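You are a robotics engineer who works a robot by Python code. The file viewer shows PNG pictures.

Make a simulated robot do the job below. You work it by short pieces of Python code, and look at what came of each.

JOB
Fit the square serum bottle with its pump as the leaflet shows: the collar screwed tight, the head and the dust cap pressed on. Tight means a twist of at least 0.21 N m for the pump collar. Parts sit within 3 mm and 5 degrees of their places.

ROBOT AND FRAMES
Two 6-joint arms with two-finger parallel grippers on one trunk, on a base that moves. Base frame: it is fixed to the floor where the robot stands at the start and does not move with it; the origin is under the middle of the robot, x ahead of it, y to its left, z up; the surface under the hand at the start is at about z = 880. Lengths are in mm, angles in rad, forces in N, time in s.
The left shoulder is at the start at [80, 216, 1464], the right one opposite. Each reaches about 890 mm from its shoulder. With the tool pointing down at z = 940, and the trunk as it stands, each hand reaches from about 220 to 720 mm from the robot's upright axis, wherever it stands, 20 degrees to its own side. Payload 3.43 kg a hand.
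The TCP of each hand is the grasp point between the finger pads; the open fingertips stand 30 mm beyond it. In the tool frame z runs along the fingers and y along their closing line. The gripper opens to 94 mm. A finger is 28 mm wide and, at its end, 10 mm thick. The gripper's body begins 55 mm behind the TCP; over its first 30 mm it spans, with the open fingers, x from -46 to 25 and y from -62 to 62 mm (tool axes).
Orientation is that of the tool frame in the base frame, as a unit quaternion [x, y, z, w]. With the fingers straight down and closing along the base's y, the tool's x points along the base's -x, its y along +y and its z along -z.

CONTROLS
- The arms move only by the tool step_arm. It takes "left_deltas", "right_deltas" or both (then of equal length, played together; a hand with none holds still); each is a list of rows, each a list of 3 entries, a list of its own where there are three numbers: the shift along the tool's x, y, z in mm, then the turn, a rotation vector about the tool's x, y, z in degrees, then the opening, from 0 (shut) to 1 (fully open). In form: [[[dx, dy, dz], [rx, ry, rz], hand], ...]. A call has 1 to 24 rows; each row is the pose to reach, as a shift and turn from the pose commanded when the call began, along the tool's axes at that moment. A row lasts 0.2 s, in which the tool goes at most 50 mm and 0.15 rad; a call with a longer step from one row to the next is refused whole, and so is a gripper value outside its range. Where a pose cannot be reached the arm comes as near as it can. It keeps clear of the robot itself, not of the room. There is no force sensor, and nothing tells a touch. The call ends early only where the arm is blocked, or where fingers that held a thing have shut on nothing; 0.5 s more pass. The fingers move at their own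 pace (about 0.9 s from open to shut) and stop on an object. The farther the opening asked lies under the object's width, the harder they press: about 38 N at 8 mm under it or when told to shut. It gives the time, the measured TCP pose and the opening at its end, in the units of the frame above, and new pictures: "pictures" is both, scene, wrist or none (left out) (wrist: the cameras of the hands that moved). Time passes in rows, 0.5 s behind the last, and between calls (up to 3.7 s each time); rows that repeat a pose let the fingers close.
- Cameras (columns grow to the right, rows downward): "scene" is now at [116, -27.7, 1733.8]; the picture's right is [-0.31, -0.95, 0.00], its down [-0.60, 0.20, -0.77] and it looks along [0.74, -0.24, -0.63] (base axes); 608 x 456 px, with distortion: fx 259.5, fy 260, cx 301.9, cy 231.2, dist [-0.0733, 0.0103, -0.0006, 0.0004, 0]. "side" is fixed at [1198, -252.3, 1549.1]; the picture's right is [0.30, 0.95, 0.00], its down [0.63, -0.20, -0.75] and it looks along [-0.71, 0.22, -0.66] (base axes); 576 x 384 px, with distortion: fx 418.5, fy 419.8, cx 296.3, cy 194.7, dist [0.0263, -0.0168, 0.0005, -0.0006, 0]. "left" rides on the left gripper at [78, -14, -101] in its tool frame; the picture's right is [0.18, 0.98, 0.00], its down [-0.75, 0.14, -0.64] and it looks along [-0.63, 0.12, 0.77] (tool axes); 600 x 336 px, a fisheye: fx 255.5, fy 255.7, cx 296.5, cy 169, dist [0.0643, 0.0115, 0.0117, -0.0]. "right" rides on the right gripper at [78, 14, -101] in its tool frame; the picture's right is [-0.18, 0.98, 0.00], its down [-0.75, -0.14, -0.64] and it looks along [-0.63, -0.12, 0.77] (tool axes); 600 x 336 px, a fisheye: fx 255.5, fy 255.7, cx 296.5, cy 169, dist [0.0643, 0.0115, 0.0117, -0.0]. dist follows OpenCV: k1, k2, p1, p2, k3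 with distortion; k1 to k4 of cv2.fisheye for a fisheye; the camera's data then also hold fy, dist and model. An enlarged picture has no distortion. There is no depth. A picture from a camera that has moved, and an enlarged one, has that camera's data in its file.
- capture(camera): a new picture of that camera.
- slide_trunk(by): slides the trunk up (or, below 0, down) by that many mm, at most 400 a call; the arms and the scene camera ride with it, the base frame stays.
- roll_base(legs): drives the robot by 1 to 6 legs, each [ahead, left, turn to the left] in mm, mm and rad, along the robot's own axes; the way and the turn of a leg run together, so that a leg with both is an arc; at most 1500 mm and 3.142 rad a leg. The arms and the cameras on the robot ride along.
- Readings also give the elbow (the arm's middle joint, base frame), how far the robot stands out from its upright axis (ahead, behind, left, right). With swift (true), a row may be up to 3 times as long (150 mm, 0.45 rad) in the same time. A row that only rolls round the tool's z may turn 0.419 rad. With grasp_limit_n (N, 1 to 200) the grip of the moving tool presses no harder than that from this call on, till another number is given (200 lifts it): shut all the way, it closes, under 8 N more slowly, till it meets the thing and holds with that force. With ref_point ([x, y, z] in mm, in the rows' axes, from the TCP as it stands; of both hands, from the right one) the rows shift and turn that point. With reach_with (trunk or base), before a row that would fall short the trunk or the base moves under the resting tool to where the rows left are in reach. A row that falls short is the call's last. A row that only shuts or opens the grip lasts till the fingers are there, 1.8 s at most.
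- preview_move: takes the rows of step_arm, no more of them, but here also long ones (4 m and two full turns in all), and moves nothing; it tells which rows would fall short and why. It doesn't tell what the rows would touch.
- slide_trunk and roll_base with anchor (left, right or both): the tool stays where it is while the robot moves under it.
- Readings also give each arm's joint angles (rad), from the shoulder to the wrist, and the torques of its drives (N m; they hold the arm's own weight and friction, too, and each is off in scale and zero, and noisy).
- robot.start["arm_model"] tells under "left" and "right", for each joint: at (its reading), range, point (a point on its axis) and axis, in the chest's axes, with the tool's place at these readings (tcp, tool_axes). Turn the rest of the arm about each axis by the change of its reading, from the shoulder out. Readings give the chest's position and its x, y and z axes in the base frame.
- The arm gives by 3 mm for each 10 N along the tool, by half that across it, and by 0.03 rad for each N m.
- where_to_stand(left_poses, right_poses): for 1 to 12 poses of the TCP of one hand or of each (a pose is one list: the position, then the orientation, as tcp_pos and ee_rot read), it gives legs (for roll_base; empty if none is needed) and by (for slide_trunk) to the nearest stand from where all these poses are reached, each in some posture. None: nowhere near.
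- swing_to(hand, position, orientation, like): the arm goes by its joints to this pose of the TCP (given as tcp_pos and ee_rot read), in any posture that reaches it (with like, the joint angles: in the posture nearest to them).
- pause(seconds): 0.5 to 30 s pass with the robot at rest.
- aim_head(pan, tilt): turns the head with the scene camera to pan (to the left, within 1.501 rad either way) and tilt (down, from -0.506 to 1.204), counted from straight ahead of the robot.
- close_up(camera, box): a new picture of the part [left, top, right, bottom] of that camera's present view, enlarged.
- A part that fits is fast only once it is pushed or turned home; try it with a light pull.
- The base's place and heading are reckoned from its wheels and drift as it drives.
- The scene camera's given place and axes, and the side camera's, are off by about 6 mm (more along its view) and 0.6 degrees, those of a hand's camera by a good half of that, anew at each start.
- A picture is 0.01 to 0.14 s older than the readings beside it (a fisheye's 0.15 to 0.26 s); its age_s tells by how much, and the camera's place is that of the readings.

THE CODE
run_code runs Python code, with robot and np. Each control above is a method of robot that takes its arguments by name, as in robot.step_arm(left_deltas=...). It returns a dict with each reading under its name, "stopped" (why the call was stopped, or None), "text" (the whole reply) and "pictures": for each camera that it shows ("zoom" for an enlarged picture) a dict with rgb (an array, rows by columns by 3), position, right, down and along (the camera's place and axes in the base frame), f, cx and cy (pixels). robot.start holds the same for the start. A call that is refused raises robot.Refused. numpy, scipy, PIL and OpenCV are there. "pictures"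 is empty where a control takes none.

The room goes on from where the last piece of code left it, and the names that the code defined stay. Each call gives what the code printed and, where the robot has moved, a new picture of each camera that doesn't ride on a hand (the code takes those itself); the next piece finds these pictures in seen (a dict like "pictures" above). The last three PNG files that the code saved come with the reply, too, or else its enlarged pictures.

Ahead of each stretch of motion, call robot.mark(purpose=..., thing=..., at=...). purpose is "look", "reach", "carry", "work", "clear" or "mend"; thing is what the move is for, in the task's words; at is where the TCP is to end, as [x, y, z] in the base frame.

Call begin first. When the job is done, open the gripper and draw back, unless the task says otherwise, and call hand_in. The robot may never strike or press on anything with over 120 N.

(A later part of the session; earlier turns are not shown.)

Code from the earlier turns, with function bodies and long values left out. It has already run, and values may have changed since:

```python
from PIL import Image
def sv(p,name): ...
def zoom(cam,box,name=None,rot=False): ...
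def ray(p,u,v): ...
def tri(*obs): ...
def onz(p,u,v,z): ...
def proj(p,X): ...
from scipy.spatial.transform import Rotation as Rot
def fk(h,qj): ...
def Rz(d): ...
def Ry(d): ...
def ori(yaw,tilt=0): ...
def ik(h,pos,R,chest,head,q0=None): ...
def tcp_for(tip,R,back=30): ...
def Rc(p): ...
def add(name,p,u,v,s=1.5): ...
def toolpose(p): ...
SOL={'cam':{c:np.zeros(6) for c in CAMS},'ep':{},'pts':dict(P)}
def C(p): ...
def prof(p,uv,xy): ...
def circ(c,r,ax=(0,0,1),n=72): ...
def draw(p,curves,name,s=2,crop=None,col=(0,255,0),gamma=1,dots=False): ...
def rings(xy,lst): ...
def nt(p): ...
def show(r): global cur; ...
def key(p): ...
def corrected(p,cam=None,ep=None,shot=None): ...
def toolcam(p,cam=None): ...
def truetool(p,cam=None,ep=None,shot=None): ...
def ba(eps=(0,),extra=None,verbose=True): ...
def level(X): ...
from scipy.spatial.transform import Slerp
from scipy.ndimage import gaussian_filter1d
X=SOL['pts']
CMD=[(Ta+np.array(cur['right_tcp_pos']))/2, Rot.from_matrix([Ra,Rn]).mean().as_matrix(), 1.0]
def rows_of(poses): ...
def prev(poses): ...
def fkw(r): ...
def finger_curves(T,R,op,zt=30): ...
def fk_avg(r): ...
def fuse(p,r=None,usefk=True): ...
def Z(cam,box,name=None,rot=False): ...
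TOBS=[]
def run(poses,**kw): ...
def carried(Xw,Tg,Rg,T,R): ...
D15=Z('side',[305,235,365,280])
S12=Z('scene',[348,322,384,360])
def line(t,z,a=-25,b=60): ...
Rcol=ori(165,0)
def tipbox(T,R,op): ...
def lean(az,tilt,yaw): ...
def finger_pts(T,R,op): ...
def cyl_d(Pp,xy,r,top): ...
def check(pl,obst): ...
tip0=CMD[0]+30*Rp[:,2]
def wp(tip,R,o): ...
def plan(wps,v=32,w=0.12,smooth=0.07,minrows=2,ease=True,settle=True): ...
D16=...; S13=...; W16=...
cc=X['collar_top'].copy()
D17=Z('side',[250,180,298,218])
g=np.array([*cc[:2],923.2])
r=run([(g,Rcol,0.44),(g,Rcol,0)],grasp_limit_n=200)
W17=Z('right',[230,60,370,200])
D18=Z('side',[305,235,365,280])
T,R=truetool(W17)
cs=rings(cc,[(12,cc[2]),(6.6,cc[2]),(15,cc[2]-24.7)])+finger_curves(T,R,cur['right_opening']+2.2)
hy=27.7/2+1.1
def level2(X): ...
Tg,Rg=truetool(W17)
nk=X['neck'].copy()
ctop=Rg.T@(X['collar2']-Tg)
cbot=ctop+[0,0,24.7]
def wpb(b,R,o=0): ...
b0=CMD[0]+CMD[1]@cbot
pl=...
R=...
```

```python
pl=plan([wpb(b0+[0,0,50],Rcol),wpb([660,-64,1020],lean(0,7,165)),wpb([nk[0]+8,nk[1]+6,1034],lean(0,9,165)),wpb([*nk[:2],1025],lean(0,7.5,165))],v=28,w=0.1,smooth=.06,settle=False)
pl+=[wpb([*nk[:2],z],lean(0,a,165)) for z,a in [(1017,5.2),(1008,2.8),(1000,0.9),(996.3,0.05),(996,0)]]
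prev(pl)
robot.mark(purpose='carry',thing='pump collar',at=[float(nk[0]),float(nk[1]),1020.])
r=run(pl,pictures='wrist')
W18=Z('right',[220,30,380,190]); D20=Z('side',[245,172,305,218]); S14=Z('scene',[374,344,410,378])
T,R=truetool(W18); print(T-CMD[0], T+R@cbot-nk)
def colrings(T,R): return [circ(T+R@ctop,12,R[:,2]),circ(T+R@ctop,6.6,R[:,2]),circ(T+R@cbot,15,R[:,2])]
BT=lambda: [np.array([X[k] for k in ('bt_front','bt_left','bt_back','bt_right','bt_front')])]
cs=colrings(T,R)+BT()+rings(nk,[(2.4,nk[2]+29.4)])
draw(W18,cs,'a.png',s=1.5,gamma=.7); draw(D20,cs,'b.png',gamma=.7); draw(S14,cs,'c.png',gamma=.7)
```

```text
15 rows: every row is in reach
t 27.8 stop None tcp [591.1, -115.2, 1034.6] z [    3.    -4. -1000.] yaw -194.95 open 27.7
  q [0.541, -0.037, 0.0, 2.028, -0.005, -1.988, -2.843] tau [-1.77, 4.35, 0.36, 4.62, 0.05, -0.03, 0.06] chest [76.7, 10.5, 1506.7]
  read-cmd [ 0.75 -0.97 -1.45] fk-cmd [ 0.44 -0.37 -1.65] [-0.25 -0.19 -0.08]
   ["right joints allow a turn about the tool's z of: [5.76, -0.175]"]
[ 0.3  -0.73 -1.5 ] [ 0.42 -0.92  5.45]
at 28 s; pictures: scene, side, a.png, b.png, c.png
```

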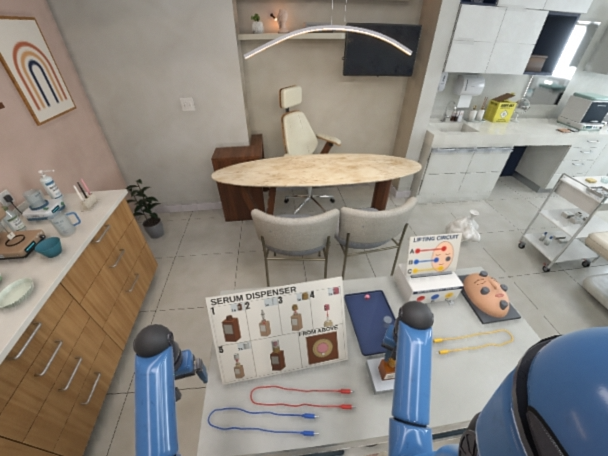

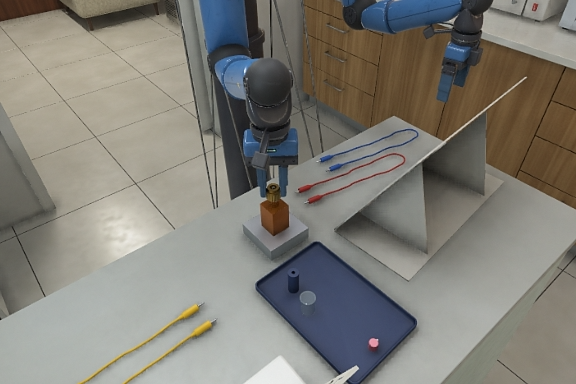

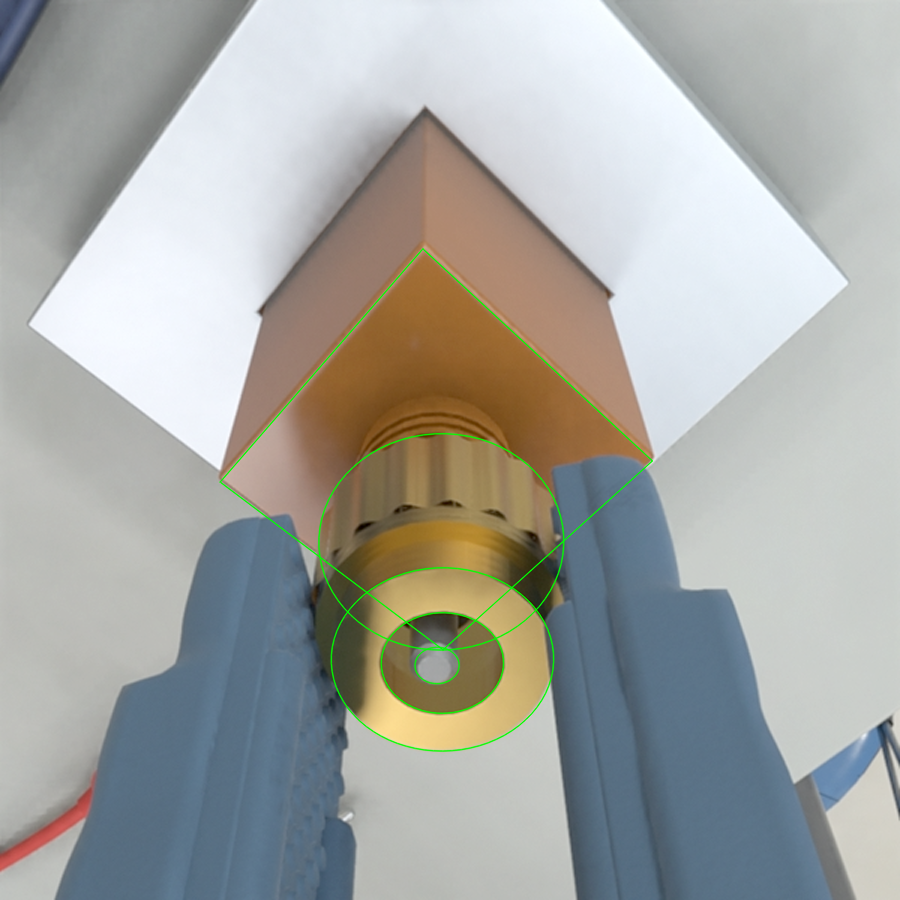

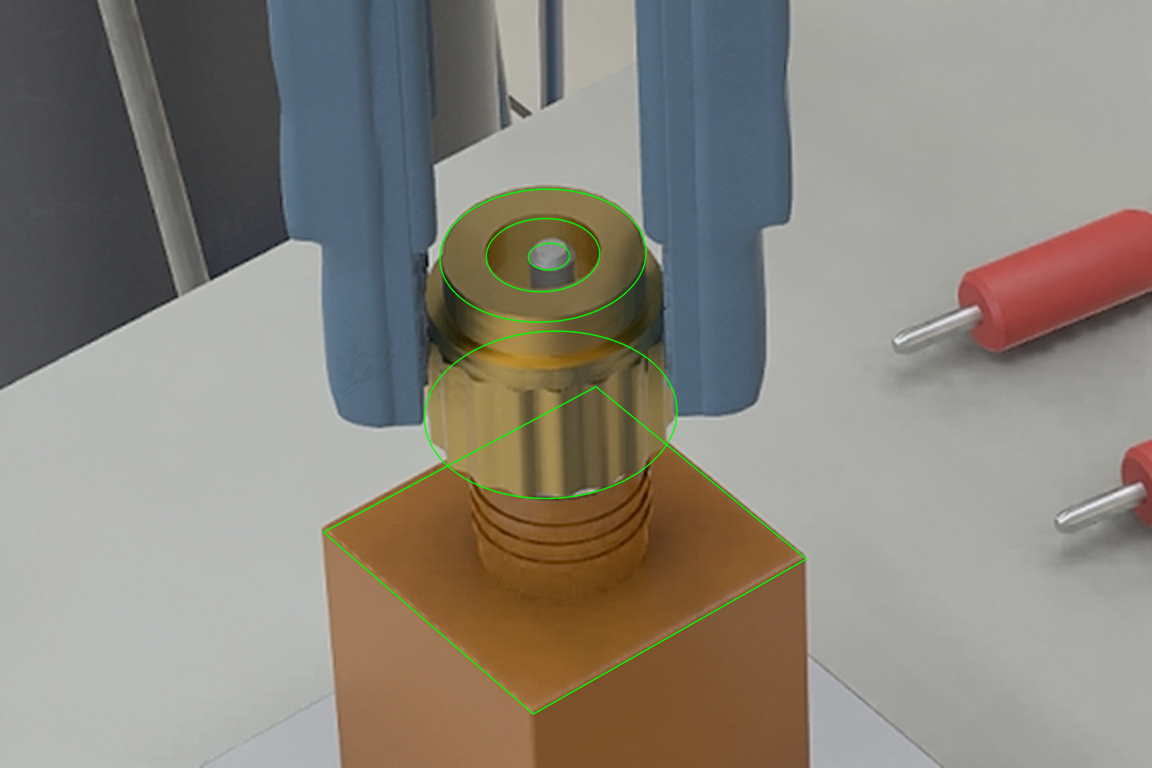

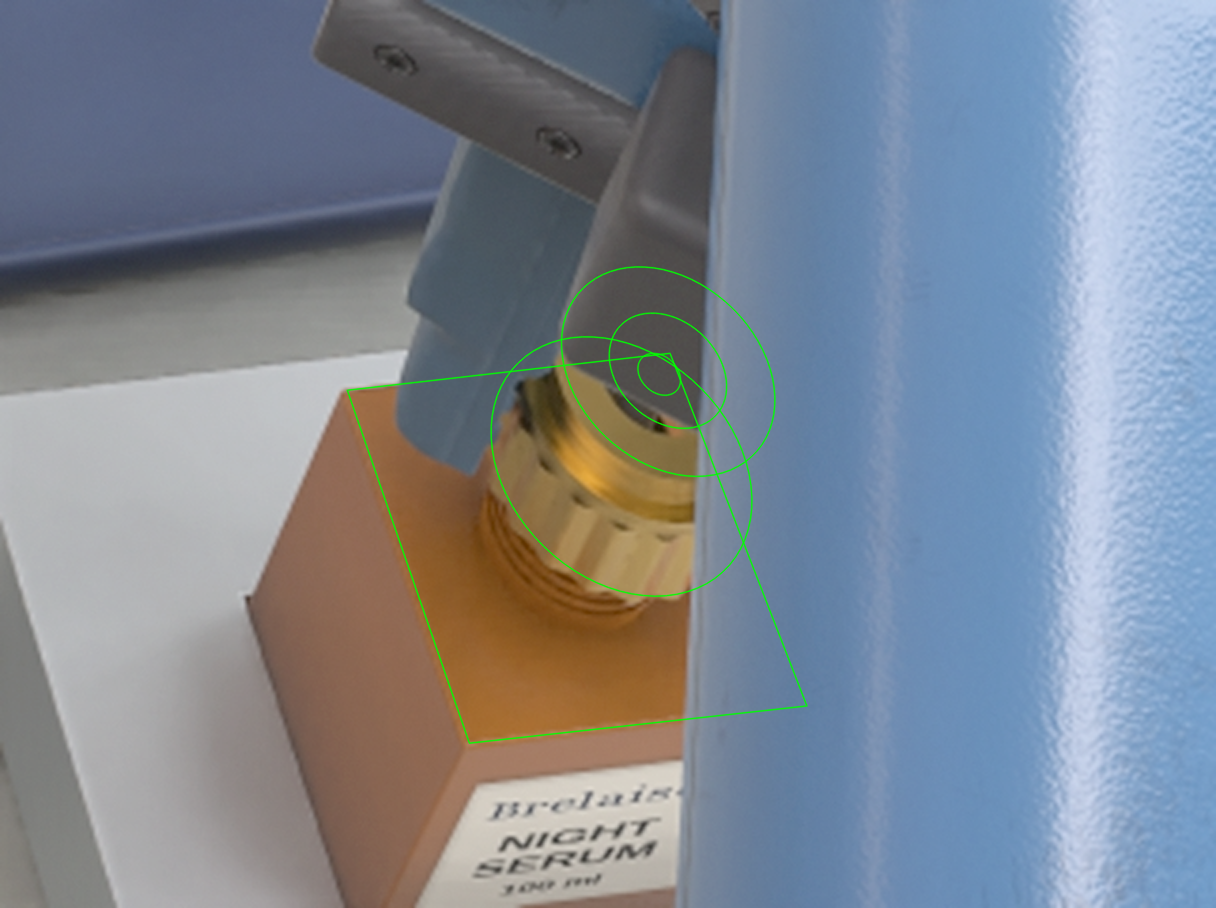

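```python
for n,u,v in [('bt_back',282.5,163),('bt_left',146,319),('bt_right',436,305.5),('hold_left',18,215.5),('hold_right',566,188.5)]: add(n,W18,u,v)
add('stem',W18,290,444); add('stem',D20,275.5,125.5); add('stem',D17,283,70.5); SOL['pts']['stem']=nk+[0,0,29.6]
def level3(X): return np.r_[level2(X),(X['stem']-X['neck']-[0,0,29.6])/[.5,.5,.5]]
ba(extra=level3); nk=X['neck'].copy()
T,R=truetool(W18); off=T+R@cbot-nk; print(off)
CMD[0]=T.copy()
pl=[wpb([*nk[:2],z],Rcol) for z in (993,989,985,981,978,976,976)]
r=run(pl)
def look(tag=''):
    global Wl,Dl,T,R
    Wl=Z('right',[220,30,380,190]); Dl=Z('side',[238,172,314,258])
    T,R=truetool(Wl); print('true-cmd',T-CMD[0],'collar bottom',T+R@cbot, T+R@cbot-nk)
    cs=colrings(T,R)+BT()+[np.array([X[k] for k in ('hold_front','hold_left','hold_back','hold_right','hold_front')])]
    draw(Wl,cs,'a.png',s=1.5,gamma=.8); draw(Dl,cs,'b.png',gamma=.8)
look()
```

```text
scene [-0.95 -0.18  3.05] [ 0.19 -0.51 -0.35]
side [ 3.91 -0.01 -0.67] [ 0.11 -0.2   0.12]
right [-0.36 -2.67  0.66] [-0.67 -0.22  0.12]
left [3.81 1.52 1.74] [-0.1  -0.07 -0.14]
ep 0 [-0.25  0.28] -0.6009486630455404
cap_top [ 786.95 -106.15  919.56] [0.46 0.39 0.59]
collar2 [701.02 -34.46 909.37] [0.39 0.33 0.39]
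collar_top [700.75 -34.74 909.37] [0.3  0.27 0.38]
head_top [891.82 -26.76 899.44] [0.46 0.44 0.53]
neck [ 591.11 -114.48  989.12] [0.26 0.25 0.29]
pt2 [ 736.9  -116.47 1001.82] [0.38 0.3  0.36]
pump_fl [ 736.78 -116.45  974.19] [0.38 0.31 0.37]
pump_top [ 736.66 -116.42 1001.31] [0.34 0.28 0.34]
sleeve_top [ 736.56 -116.51  933.68] [0.31 0.26 0.34]
stem [ 591.08 -114.16 1018.99] [0.42 0.27 0.44]
rms 0.5398971120922978
[ 0.04 -0.61  5.18]
t 29.2 stop None tcp [590.9, -113.9, 1023.7] z [    8.    -3. -1000.] yaw -195.06 open 27.7
  q [0.539, -0.045, 0.0, 1.995, -0.005, -1.944, -2.841] tau [-1.07, -0.05, 0.3, 0.75, 0.46, 0.22, 0.03] chest [75.6, 10.8, 1507.3]
  read-cmd [0.42 0.39 7.65] fk-cmd [1.52 0.36 5.63] [-0.25 -0.37 -0.07]
   ["right joints allow a turn about the tool's z of: [5.76, -0.175]"]
true-cmd [0.76 0.29 6.68] collar bottom [ 592.14 -114.35  982.68] [ 1.03  0.13 -6.44]
at 29 s; pictures: scene, side, a.png, b.png
```

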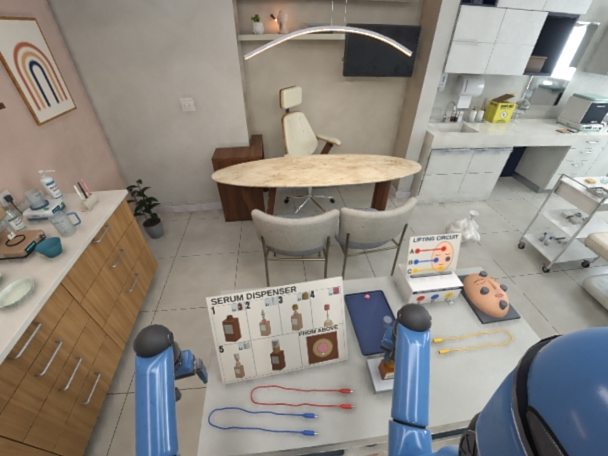

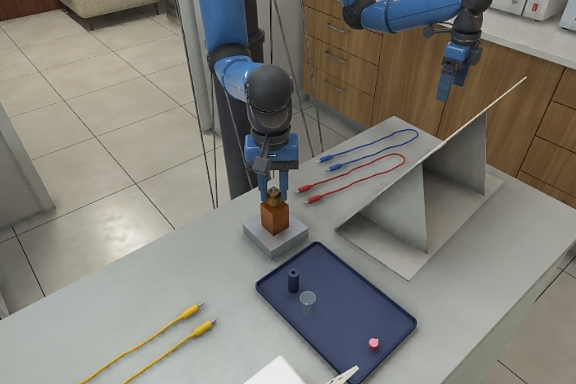

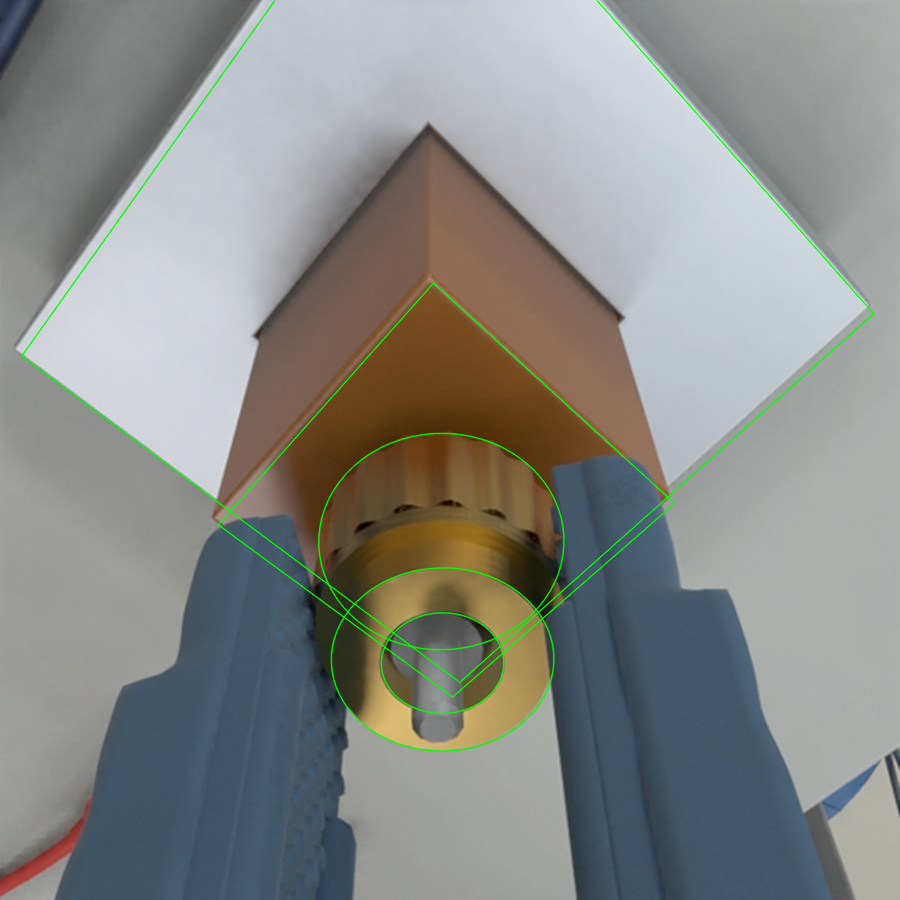

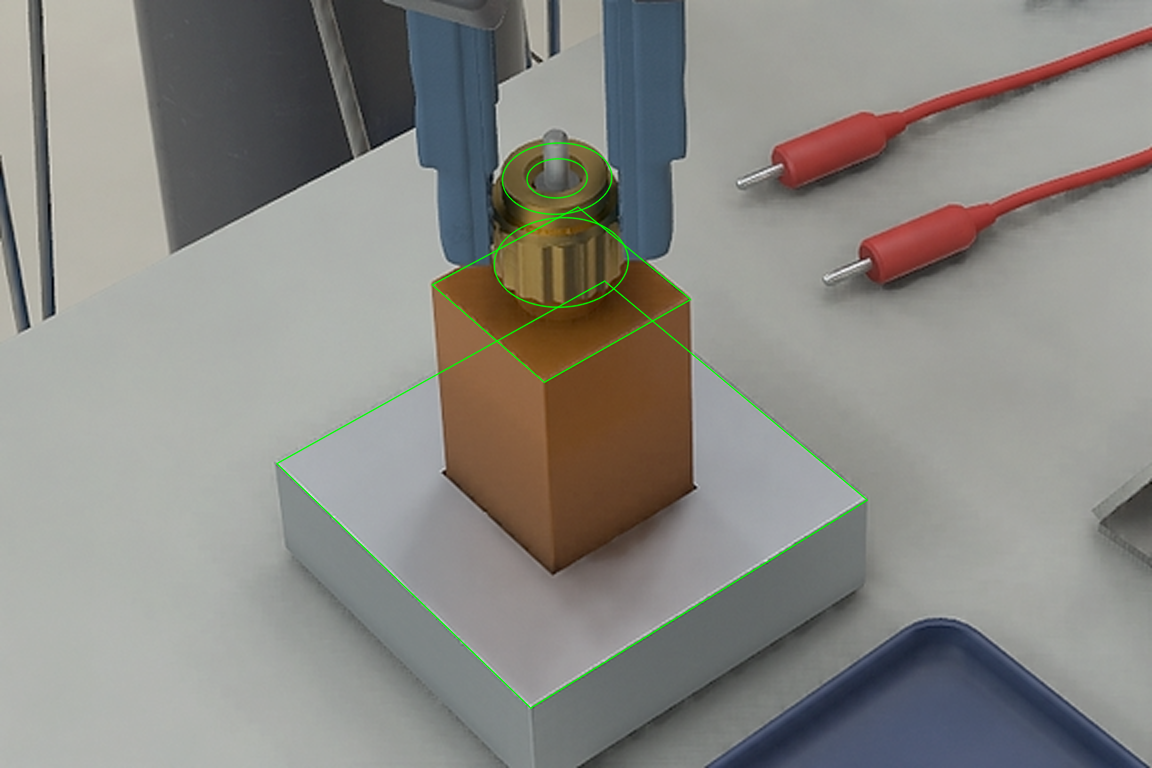

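```python
robot.mark(purpose='work',thing='pump collar',at=[float(nk[0]),float(nk[1]),1017.])
axy=nk[:2]+[-0.2,0.1]
def screw(y0,y1,z0,z1,step=8,o=0):
    n=int(np.ceil(abs(y1-y0)/step)); return [wpb([*axy,z0+(z1-z0)*k/n],ori(y0+(y1-y0)*k/n,0),o) for k in range(1,n+1)]
pl=screw(165,-15,977.5,976,step=18)
try:
    r=run(pl,grasp_limit_n=22); look()
except robot.Refused as e: print('refused',e)
```

```text
t 31.7 stop None tcp [592.2, -114.5, 1020.0] z [    9.    -7. -1000.] yaw -15.06 open 28.0
  q [0.538, -0.045, 0.0, 1.991, -0.007, -1.937, 0.3] tau [-2.39, 0.86, 0.4, 1.5, 0.44, -0.14, 0.11] chest [75.5, 10.9, 1506.4]
  read-cmd [0.67 0.07 3.95] fk-cmd [1.26 0.65 4.35] [-0.35 -0.54 -0.02]
   ["right joints allow a turn about the tool's z of: [2.618, -3.316]"]
true-cmd [1.03 0.35 4.4 ] collar bottom [ 592.32 -114.3   980.39] [ 1.22  0.18 -8.73]
at 32 s; pictures: scene, side, a.png, b.png
```

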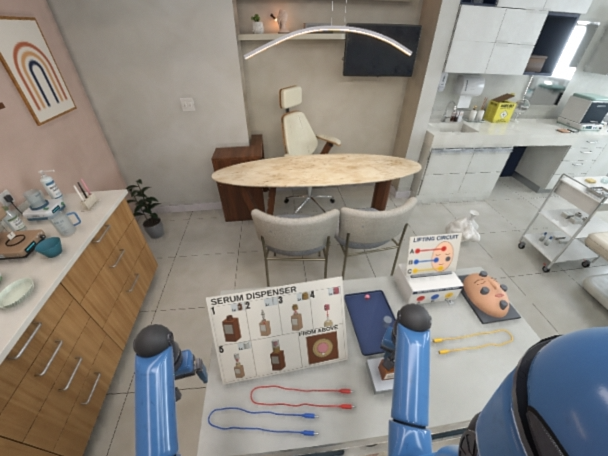

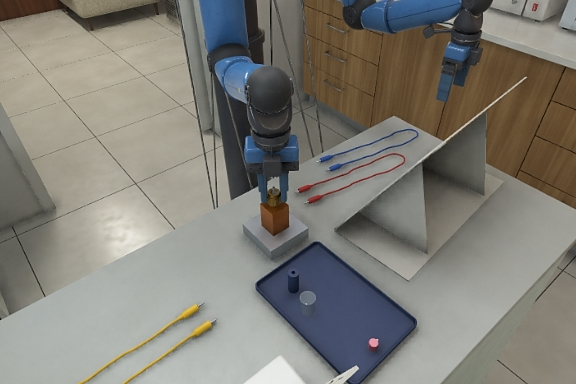

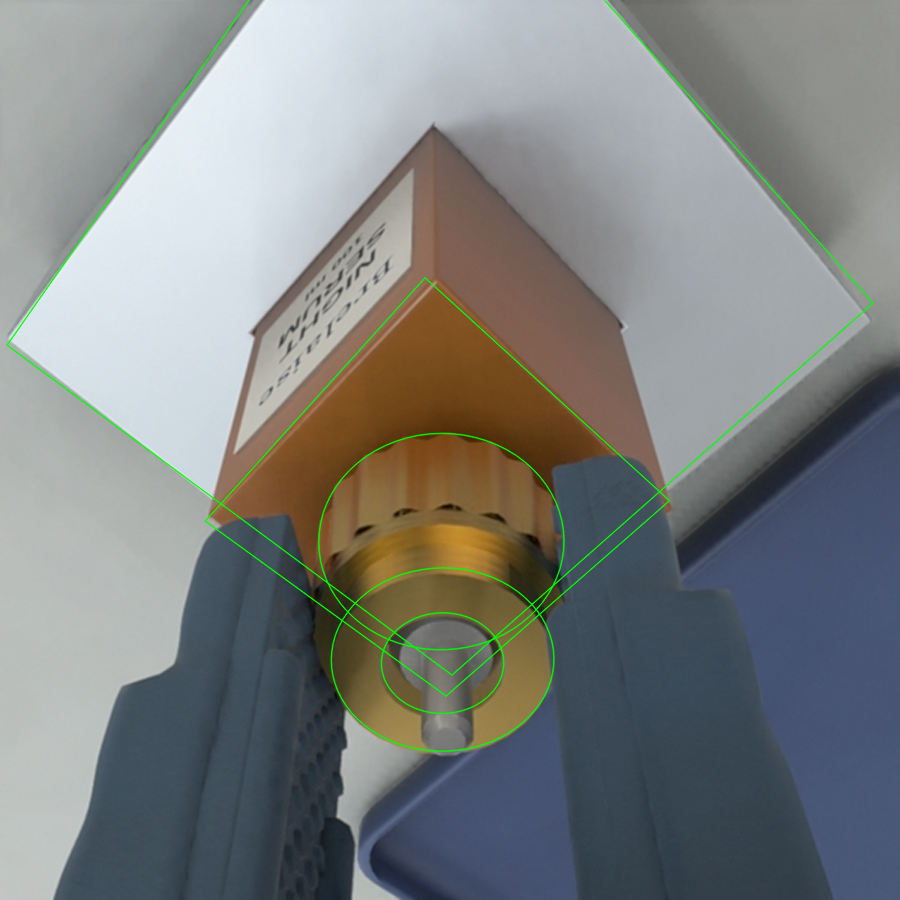

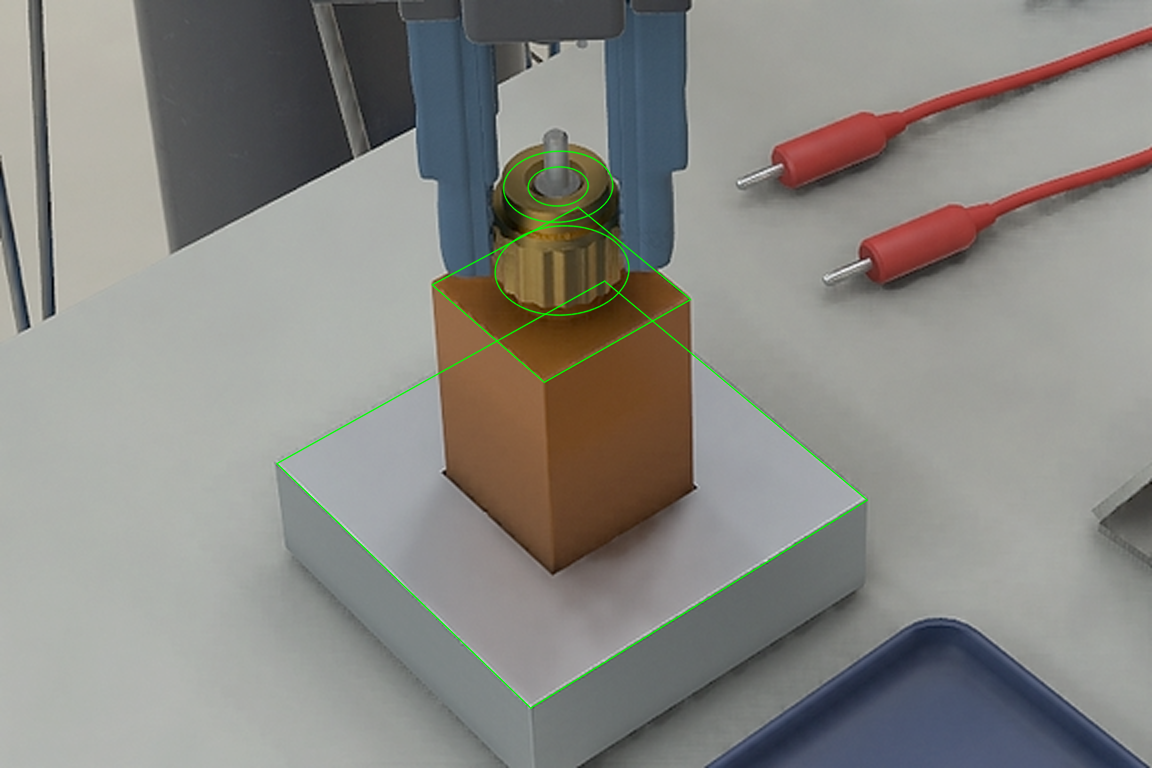

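```python
DS=[Z('side',[255,180,293,210])]
pl=screw(-15,-163,976.5,976,step=18.5)
r=run(pl); look()
DS.append(Z('side',[255,180,293,210]))
def colz(p,zs,name=None):
    return draw(p,[circ([*nk[:2],z],12) for z in zs],name,s=2,dots=True,gamma=.7,crop=[150,20,430,330])
Image.fromarray(np.hstack([colz(DS[0],[1006.8]),colz(DS[1],[1005.8])])).save('c.png')
```

```text
t 33.6 stop None tcp [590.2, -114.5, 1018.6] z [    7.    -3. -1000.] yaw -162.64 open 28.0
  q [0.541, -0.049, 0.0, 1.991, -0.005, -1.937, 2.876] tau [-0.25, 0.51, 0.28, 2.24, 0.14, 0.02, 0.12] chest [75.8, 11.2, 1506.4]
  read-cmd [-0.08  0.05  2.55] fk-cmd [ 0.57 -0.05  2.99] [-0.26 -0.31  0.26]
   ["right joints allow a turn about the tool's z of: [0.0, -5.76]"]
true-cmd [ 0.09 -0.47  2.97] collar bottom [ 591.23 -115.    978.98] [  0.12  -0.52 -10.14]
at 34 s; pictures: scene, side, a.png, b.png, c.png
```

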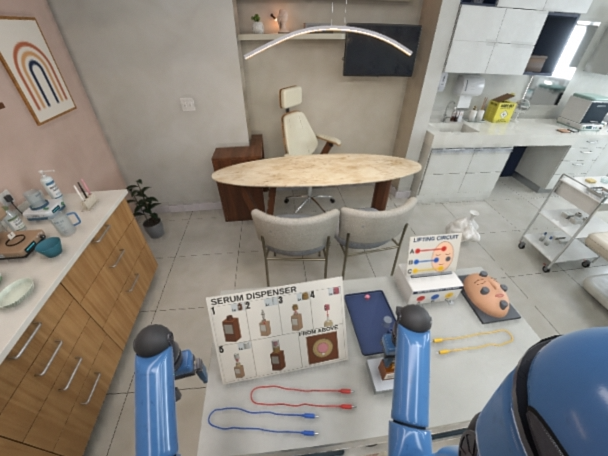

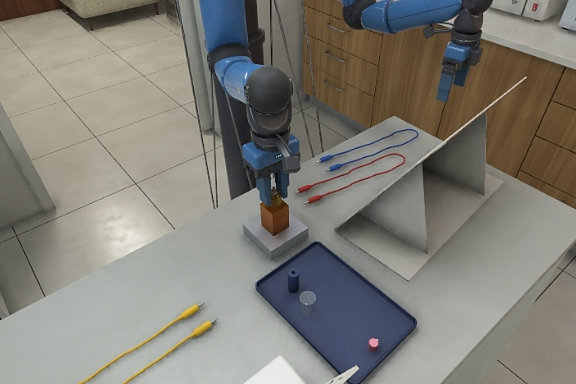

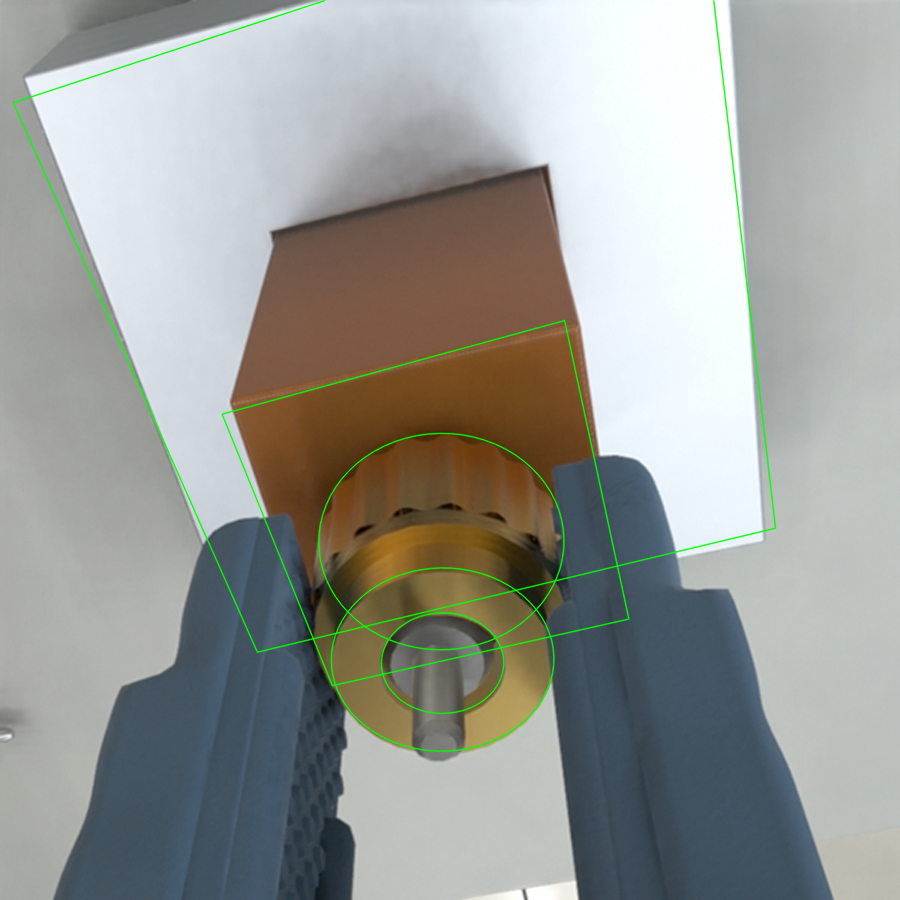

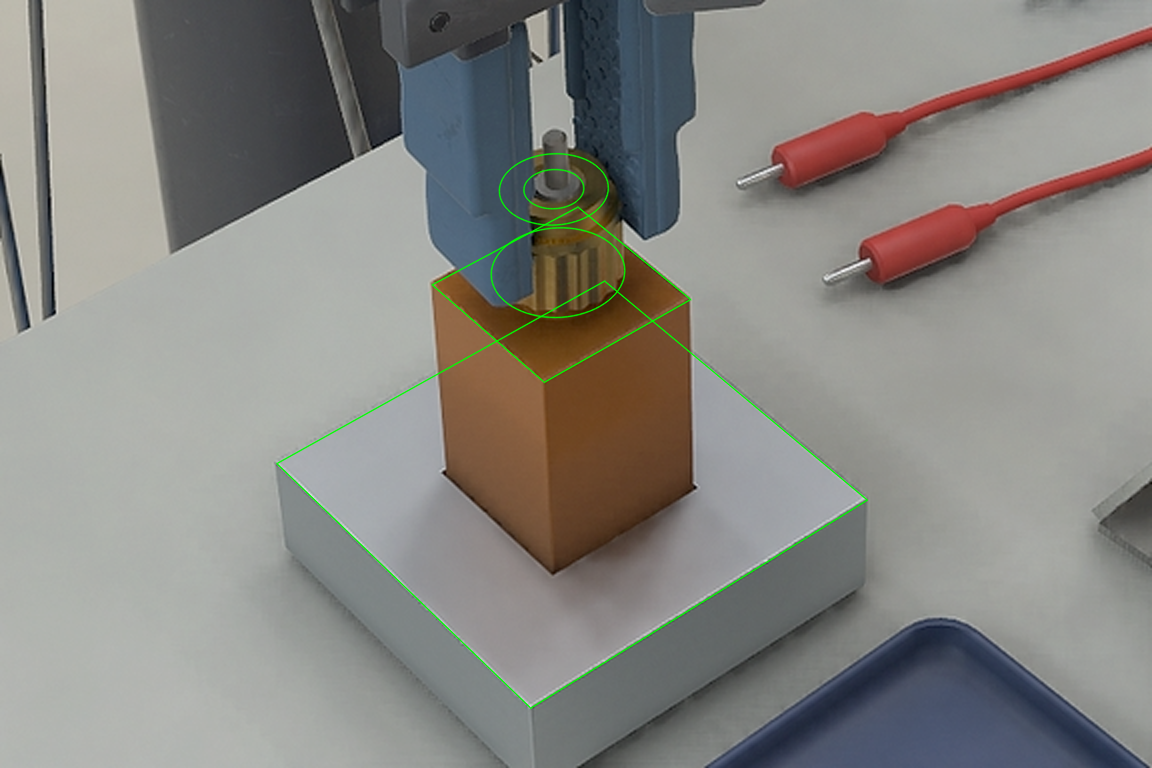

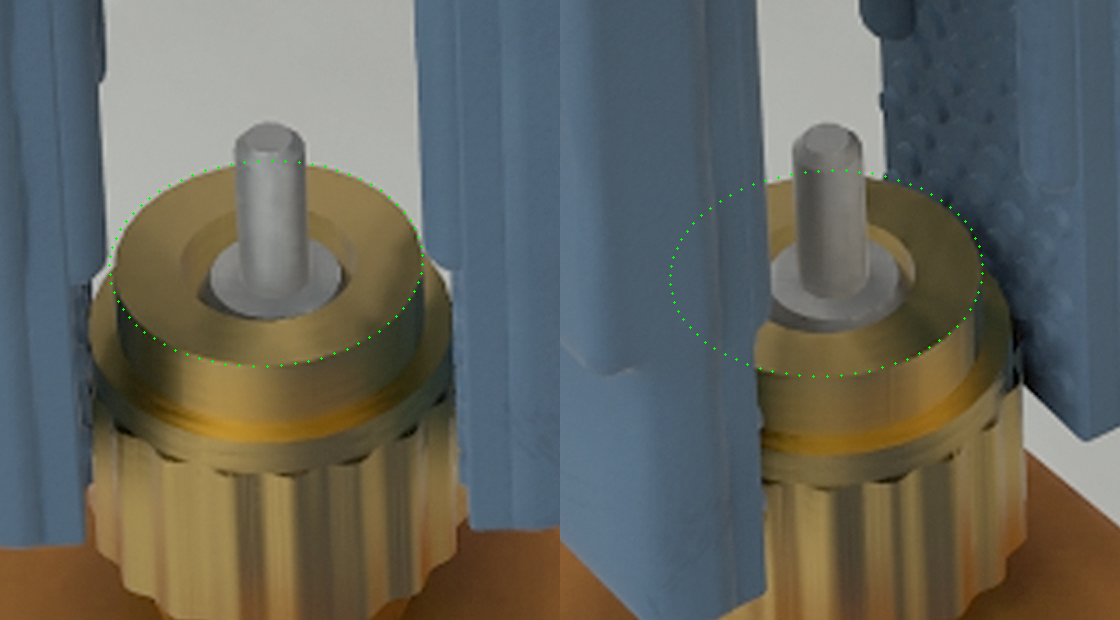

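```python
cbot=np.array([0,0,35.5]); ctop=cbot-[0,0,24.7]
axy=nk[:2]+[-0.2,0.1]
p0=np.array([*axy,1016.3])
pl=[(CMD[0]+[0,0,0],CMD[1],0.43)]+[(CMD[0]+(p0-CMD[0])*k/15,ori(-163+328*k/15),0.43) for k in range(1,16)]+[(p0,ori(165),0.43),(p0,ori(165),0)]
r=run(pl)
Wa=Z('right',[250,85,350,185],'c.png'); DS.append(Z('side',[255,180,293,210]))
r=run(screw(165,-69,980.5,977.8,step=19.5))
if r['right_joint torques'][6]<0.22 and not r['stopped']:
    r=run(screw(-69,-163,977.8,977,step=19))
look(); DS.append(Z('side',[255,180,293,210])); Wb=Z('right',[250,85,350,185])
Image.fromarray(np.hstack([Wa['rgb'],Wb['rgb']])).save('a.png')
Image.fromarray(np.hstack([colz(DS[-2],[1005.6]),colz(DS[-1],[1002.9])])).save('c.png')
```

```text
t 39.4 stop None tcp [590.4, -113.0, 1014.9] z [    2.    -2. -1000.] yaw -194.95 open 28.1
  q [0.541, -0.052, 0.0, 1.983, -0.003, -1.927, -2.843] tau [-0.14, 4.85, 0.61, 4.27, 0.11, 0.06, 0.0] chest [77.3, 10.6, 1506.3]
  read-cmd [-0.51  1.38 -1.4 ] fk-cmd [-0.47  0.09 -0.76] [-0.15 -0.25 -0.03]
   ["right joints allow a turn about the tool's z of: [5.76, -0.175]"]
t 42.4 stop None tcp [590.3, -114.4, 1014.1] z [    7.    -5. -1000.] yaw -69.22 open 28.1
  q [0.539, -0.052, 0.0, 1.977, -0.005, -1.918, 1.246] tau [-0.82, 2.47, 0.52, 3.93, 0.37, -0.51, 0.13] chest [77.6, 10.5, 1506.3]
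  read-cmd [-0.61 -0.02  0.8 ] fk-cmd [0.63 0.42 0.34] [-0.25 -0.42 -0.23]
   ["right joints allow a turn about the tool's z of: [1.745, -4.189]"]
t 43.8 stop None tcp [590.9, -113.9, 1012.5] z [    5.    -5. -1000.] yaw -162.98 open 28.1
  q [0.536, -0.056, 0.0, 1.979, -0.009, -1.916, 2.885] tau [-2.01, 3.97, 0.61, 4.45, 0.45, 0.16, 0.05] chest [76.8, 11.0, 1506.4]
  read-cmd [-0.01  0.48  0.  ] fk-cmd [-0.66  0.55  0.43] [-0.47 -0.43 -0.05]
   ["right joints allow a turn about the tool's z of: [0.0, -5.76]"]
true-cmd [-0.61  0.12  0.57] collar bottom [ 590.53 -114.52  977.58] [ -0.58  -0.05 -11.55]
at 44 s; pictures: scene, side, b.png, a.png, c.png
```

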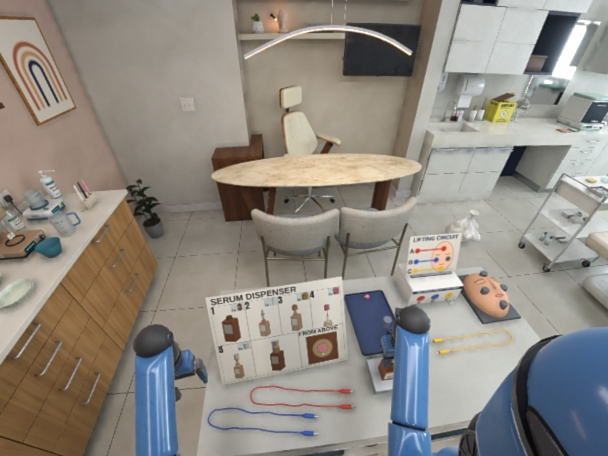

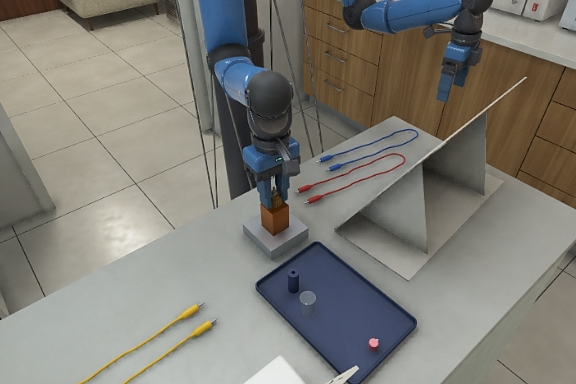

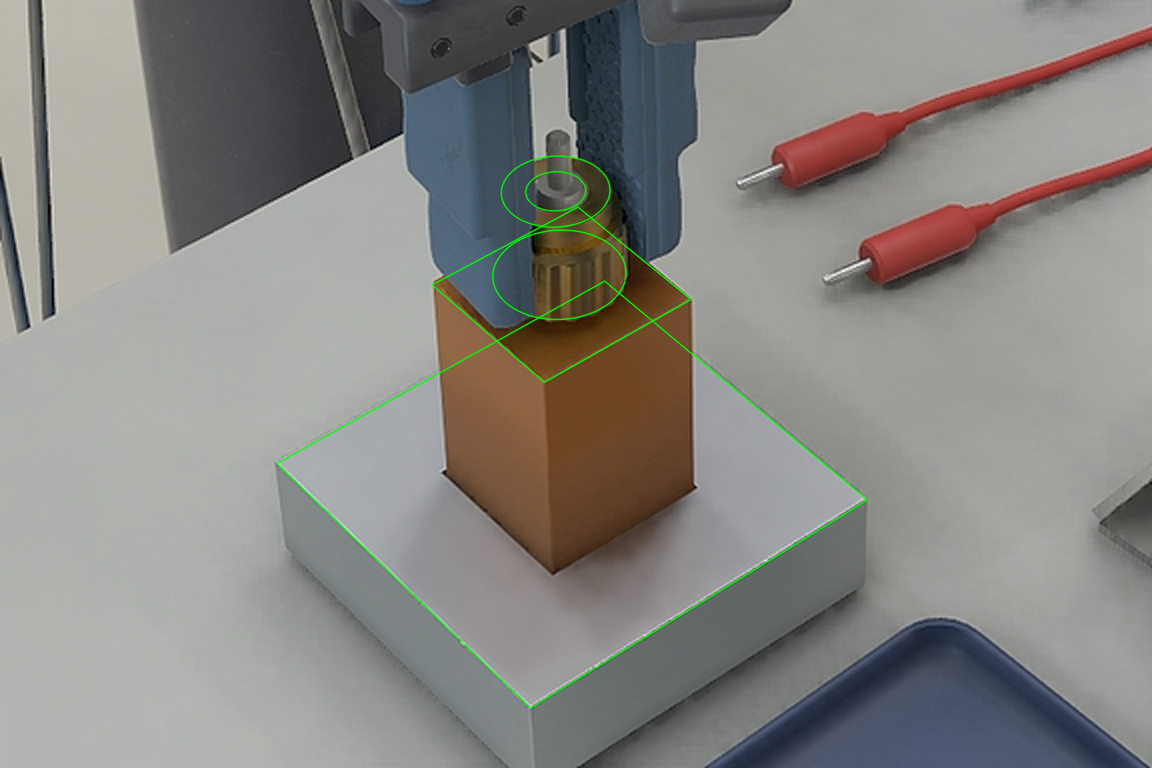

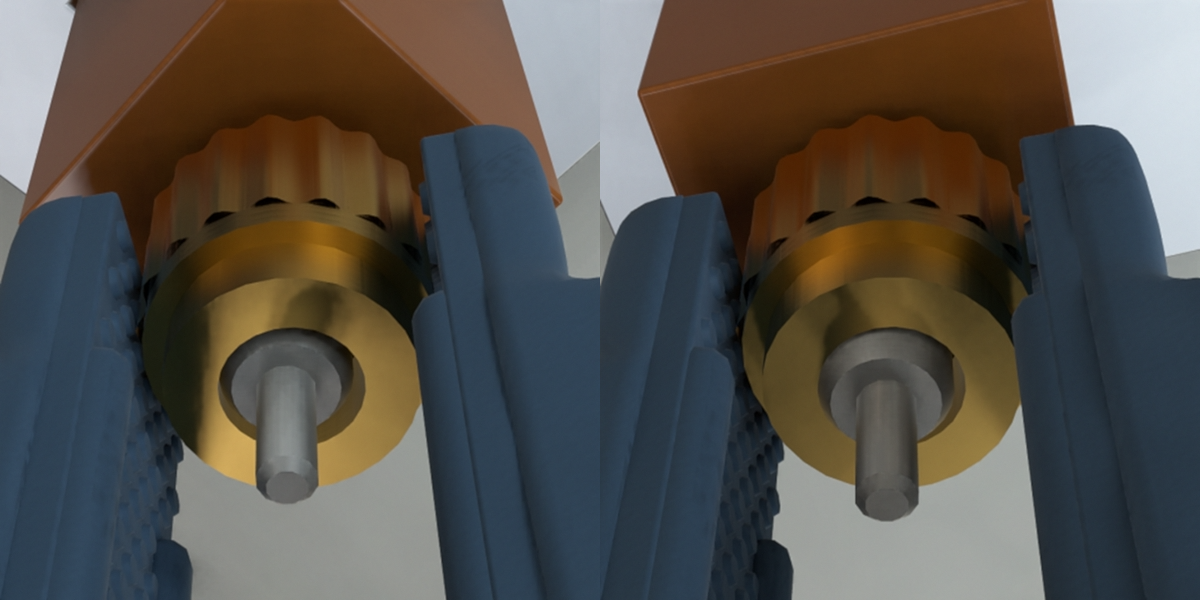

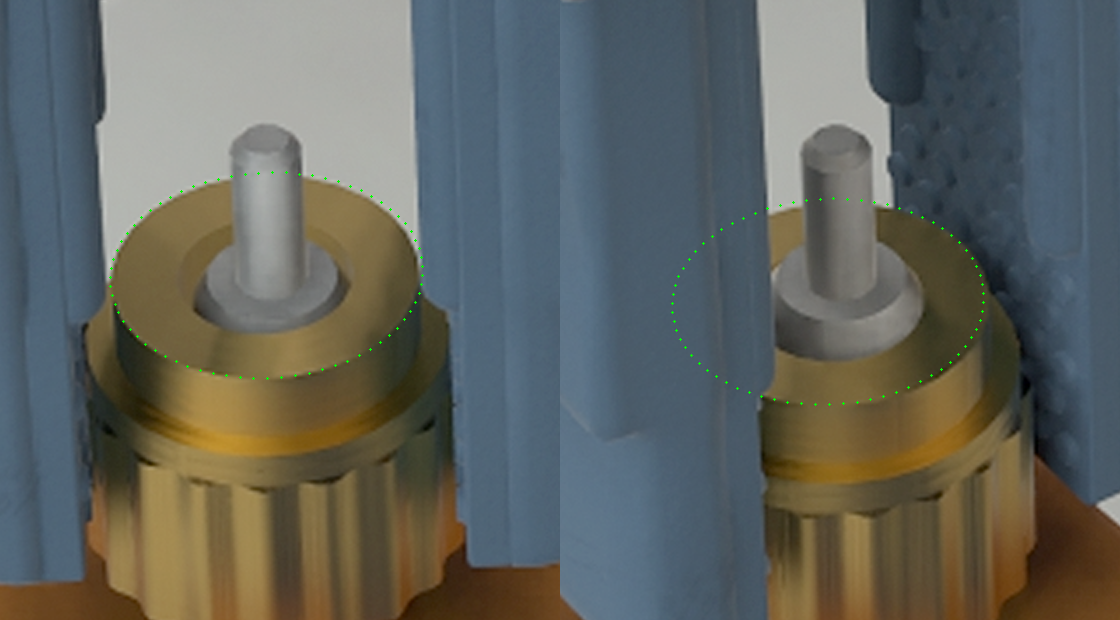

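```python
p0=np.array([*axy,1014.0])
pl=[(CMD[0],CMD[1],0.43)]+[(CMD[0]+(p0-CMD[0])*k/15,ori(-163+328*k/15),0.43) for k in range(1,16)]+[(p0,ori(165),0.43),(p0,ori(165),0)]
r=run(pl)
Wa=Z('right',[250,85,350,185]); DS.append(Z('side',[255,180,293,210]))
Dh0=Z('side',[238,215,314,262])
def moved():
    a=Dh0['rgb'][200:].astype(float); b=Z('side',[238,215,314,262])['rgb'][200:].astype(float)
    return float((np.abs(a/a.mean()-b/b.mean()).mean(2)>.2).mean())
yaw=165; z=978.0
for dy in (100,60,45,40,40,40):
    z1=z-3*dy/360
    r=run(screw(yaw,yaw-dy,z,z1,step=20)); yaw-=dy; z=z1
    m=moved(); print('   holder change',m)
    if r['right_joint torques'][6]>0.2 or r['stopped'] or m>.01: break
look(); DS.append(Z('side',[255,180,293,210])); Wb=Z('right',[250,85,350,185])
Image.fromarray(np.hstack([Wa['rgb'],Wb['rgb']])).save('a.png')
Image.fromarray(np.hstack([colz(DS[-2],[1002.8]),colz(DS[-1],[1002.8-(978-z)])])).save('c.png'); print(yaw,z)
```

```text
t 49.4 stop None tcp [591.1, -113.5, 1013.0] z [   -2.     2. -1000.] yaw -195.17 open 28.1
  q [0.541, -0.051, 0.0, 1.974, 0.002, -1.925, -2.838] tau [-0.71, 4.48, 0.13, 4.41, 0.27, 0.17, 0.0] chest [76.4, 11.5, 1506.5]
  read-cmd [ 0.19  0.88 -1.  ] fk-cmd [-0.73  1.04 -1.01] [ 0.1   0.11 -0.21]
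   ["right joints allow a turn about the tool's z of: [5.76, -0.175]"]
t 50.9 stop None tcp [592.4, -113.4, 1013.1] z [    8.    -5. -1000.] yaw 64.84 open 28.0
  q [0.539, -0.056, 0.0, 1.977, -0.003, -1.915, -1.094] tau [0.82, 3.52, 0.55, 4.1, 0.11, -0.1, 0.08] chest [77.3, 10.9, 1507.9]
  read-cmd [1.49 0.98 0.43] fk-cmd [-0.77  0.73 -0.32] [-0.15 -0.36 -0.12]
   ["right joints allow a turn about the tool's z of: [4.014, -1.92]"]
   holder change 0.0
t 52.0 stop None tcp [590.6, -112.3, 1011.3] z [    4.     0. -1000.] yaw 4.93 open 28.0
  q [0.543, -0.056, 0.0, 1.977, 0.0, -1.916, -0.051] tau [-0.32, 2.39, 0.56, 4.52, 0.07, -0.21, -0.07] chest [77.2, 10.8, 1507.9]
  read-cmd [-0.31  2.08 -0.87] fk-cmd [-0.93  0.01  0.24] [ 0.01 -0.3  -0.05]
   ["right joints allow a turn about the tool's z of: [2.967, -2.967]"]
   holder change 0.0
t 52.9 stop None tcp [590.9, -112.7, 1010.8] z [   10.    -2. -1000.] yaw -40.13 open 28.0
  q [0.543, -0.056, 0.0, 1.976, -0.002, -1.911, 0.735] tau [-0.29, 2.03, 0.59, 3.66, 0.2, -0.17, 0.07] chest [76.9, 10.8, 1507.9]
  read-cmd [-0.01  1.68 -0.99] fk-cmd [-0.   -0.34  0.36] [-0.09 -0.53 -0.12]
   ["right joints allow a turn about the tool's z of: [2.269, -3.665]"]
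   holder change 0.0
t 53.8 stop None tcp [590.6, -112.7, 1012.1] z [    6.    -5. -1000.] yaw -79.93 open 28.0
  q [0.539, -0.058, 0.0, 1.976, -0.003, -1.911, 1.433] tau [-1.69, 2.6, 0.44, 4.35, 0.36, -0.24, 0.12] chest [77.2, 10.6, 1507.8]
  read-cmd [-0.31  1.68  0.64] fk-cmd [-0.99  0.73  0.08] [-0.15 -0.42  0.09]
   ["right joints allow a turn about the tool's z of: [1.571, -4.363]"]
   holder change 0.0
t 54.7 stop None tcp [590.6, -112.6, 1011.1] z [    2.     4. -1000.] yaw -119.74 open 28.1
  q [0.541, -0.052, 0.0, 1.969, 0.0, -1.913, 2.128] tau [-1.01, 2.66, 0.59, 4.28, 0.11, -0.24, 0.55] chest [77.4, 11.1, 1507.9]
  read-cmd [-0.31  1.78 -0.02] fk-cmd [0.69 0.71 0.24] [ 0.01 -0.24  0.22]
   ["right joints allow a turn about the tool's z of: [0.873, -5.061]"]
   holder change 1.8870772946859902e-05
true-cmd [0.28 0.59 0.23] collar bottom [ 591.3  -113.75  975.85] [  0.2    0.73 -13.27]
-120 975.6249999999999
at 55 s; pictures: scene, side, b.png, a.png, c.png
```

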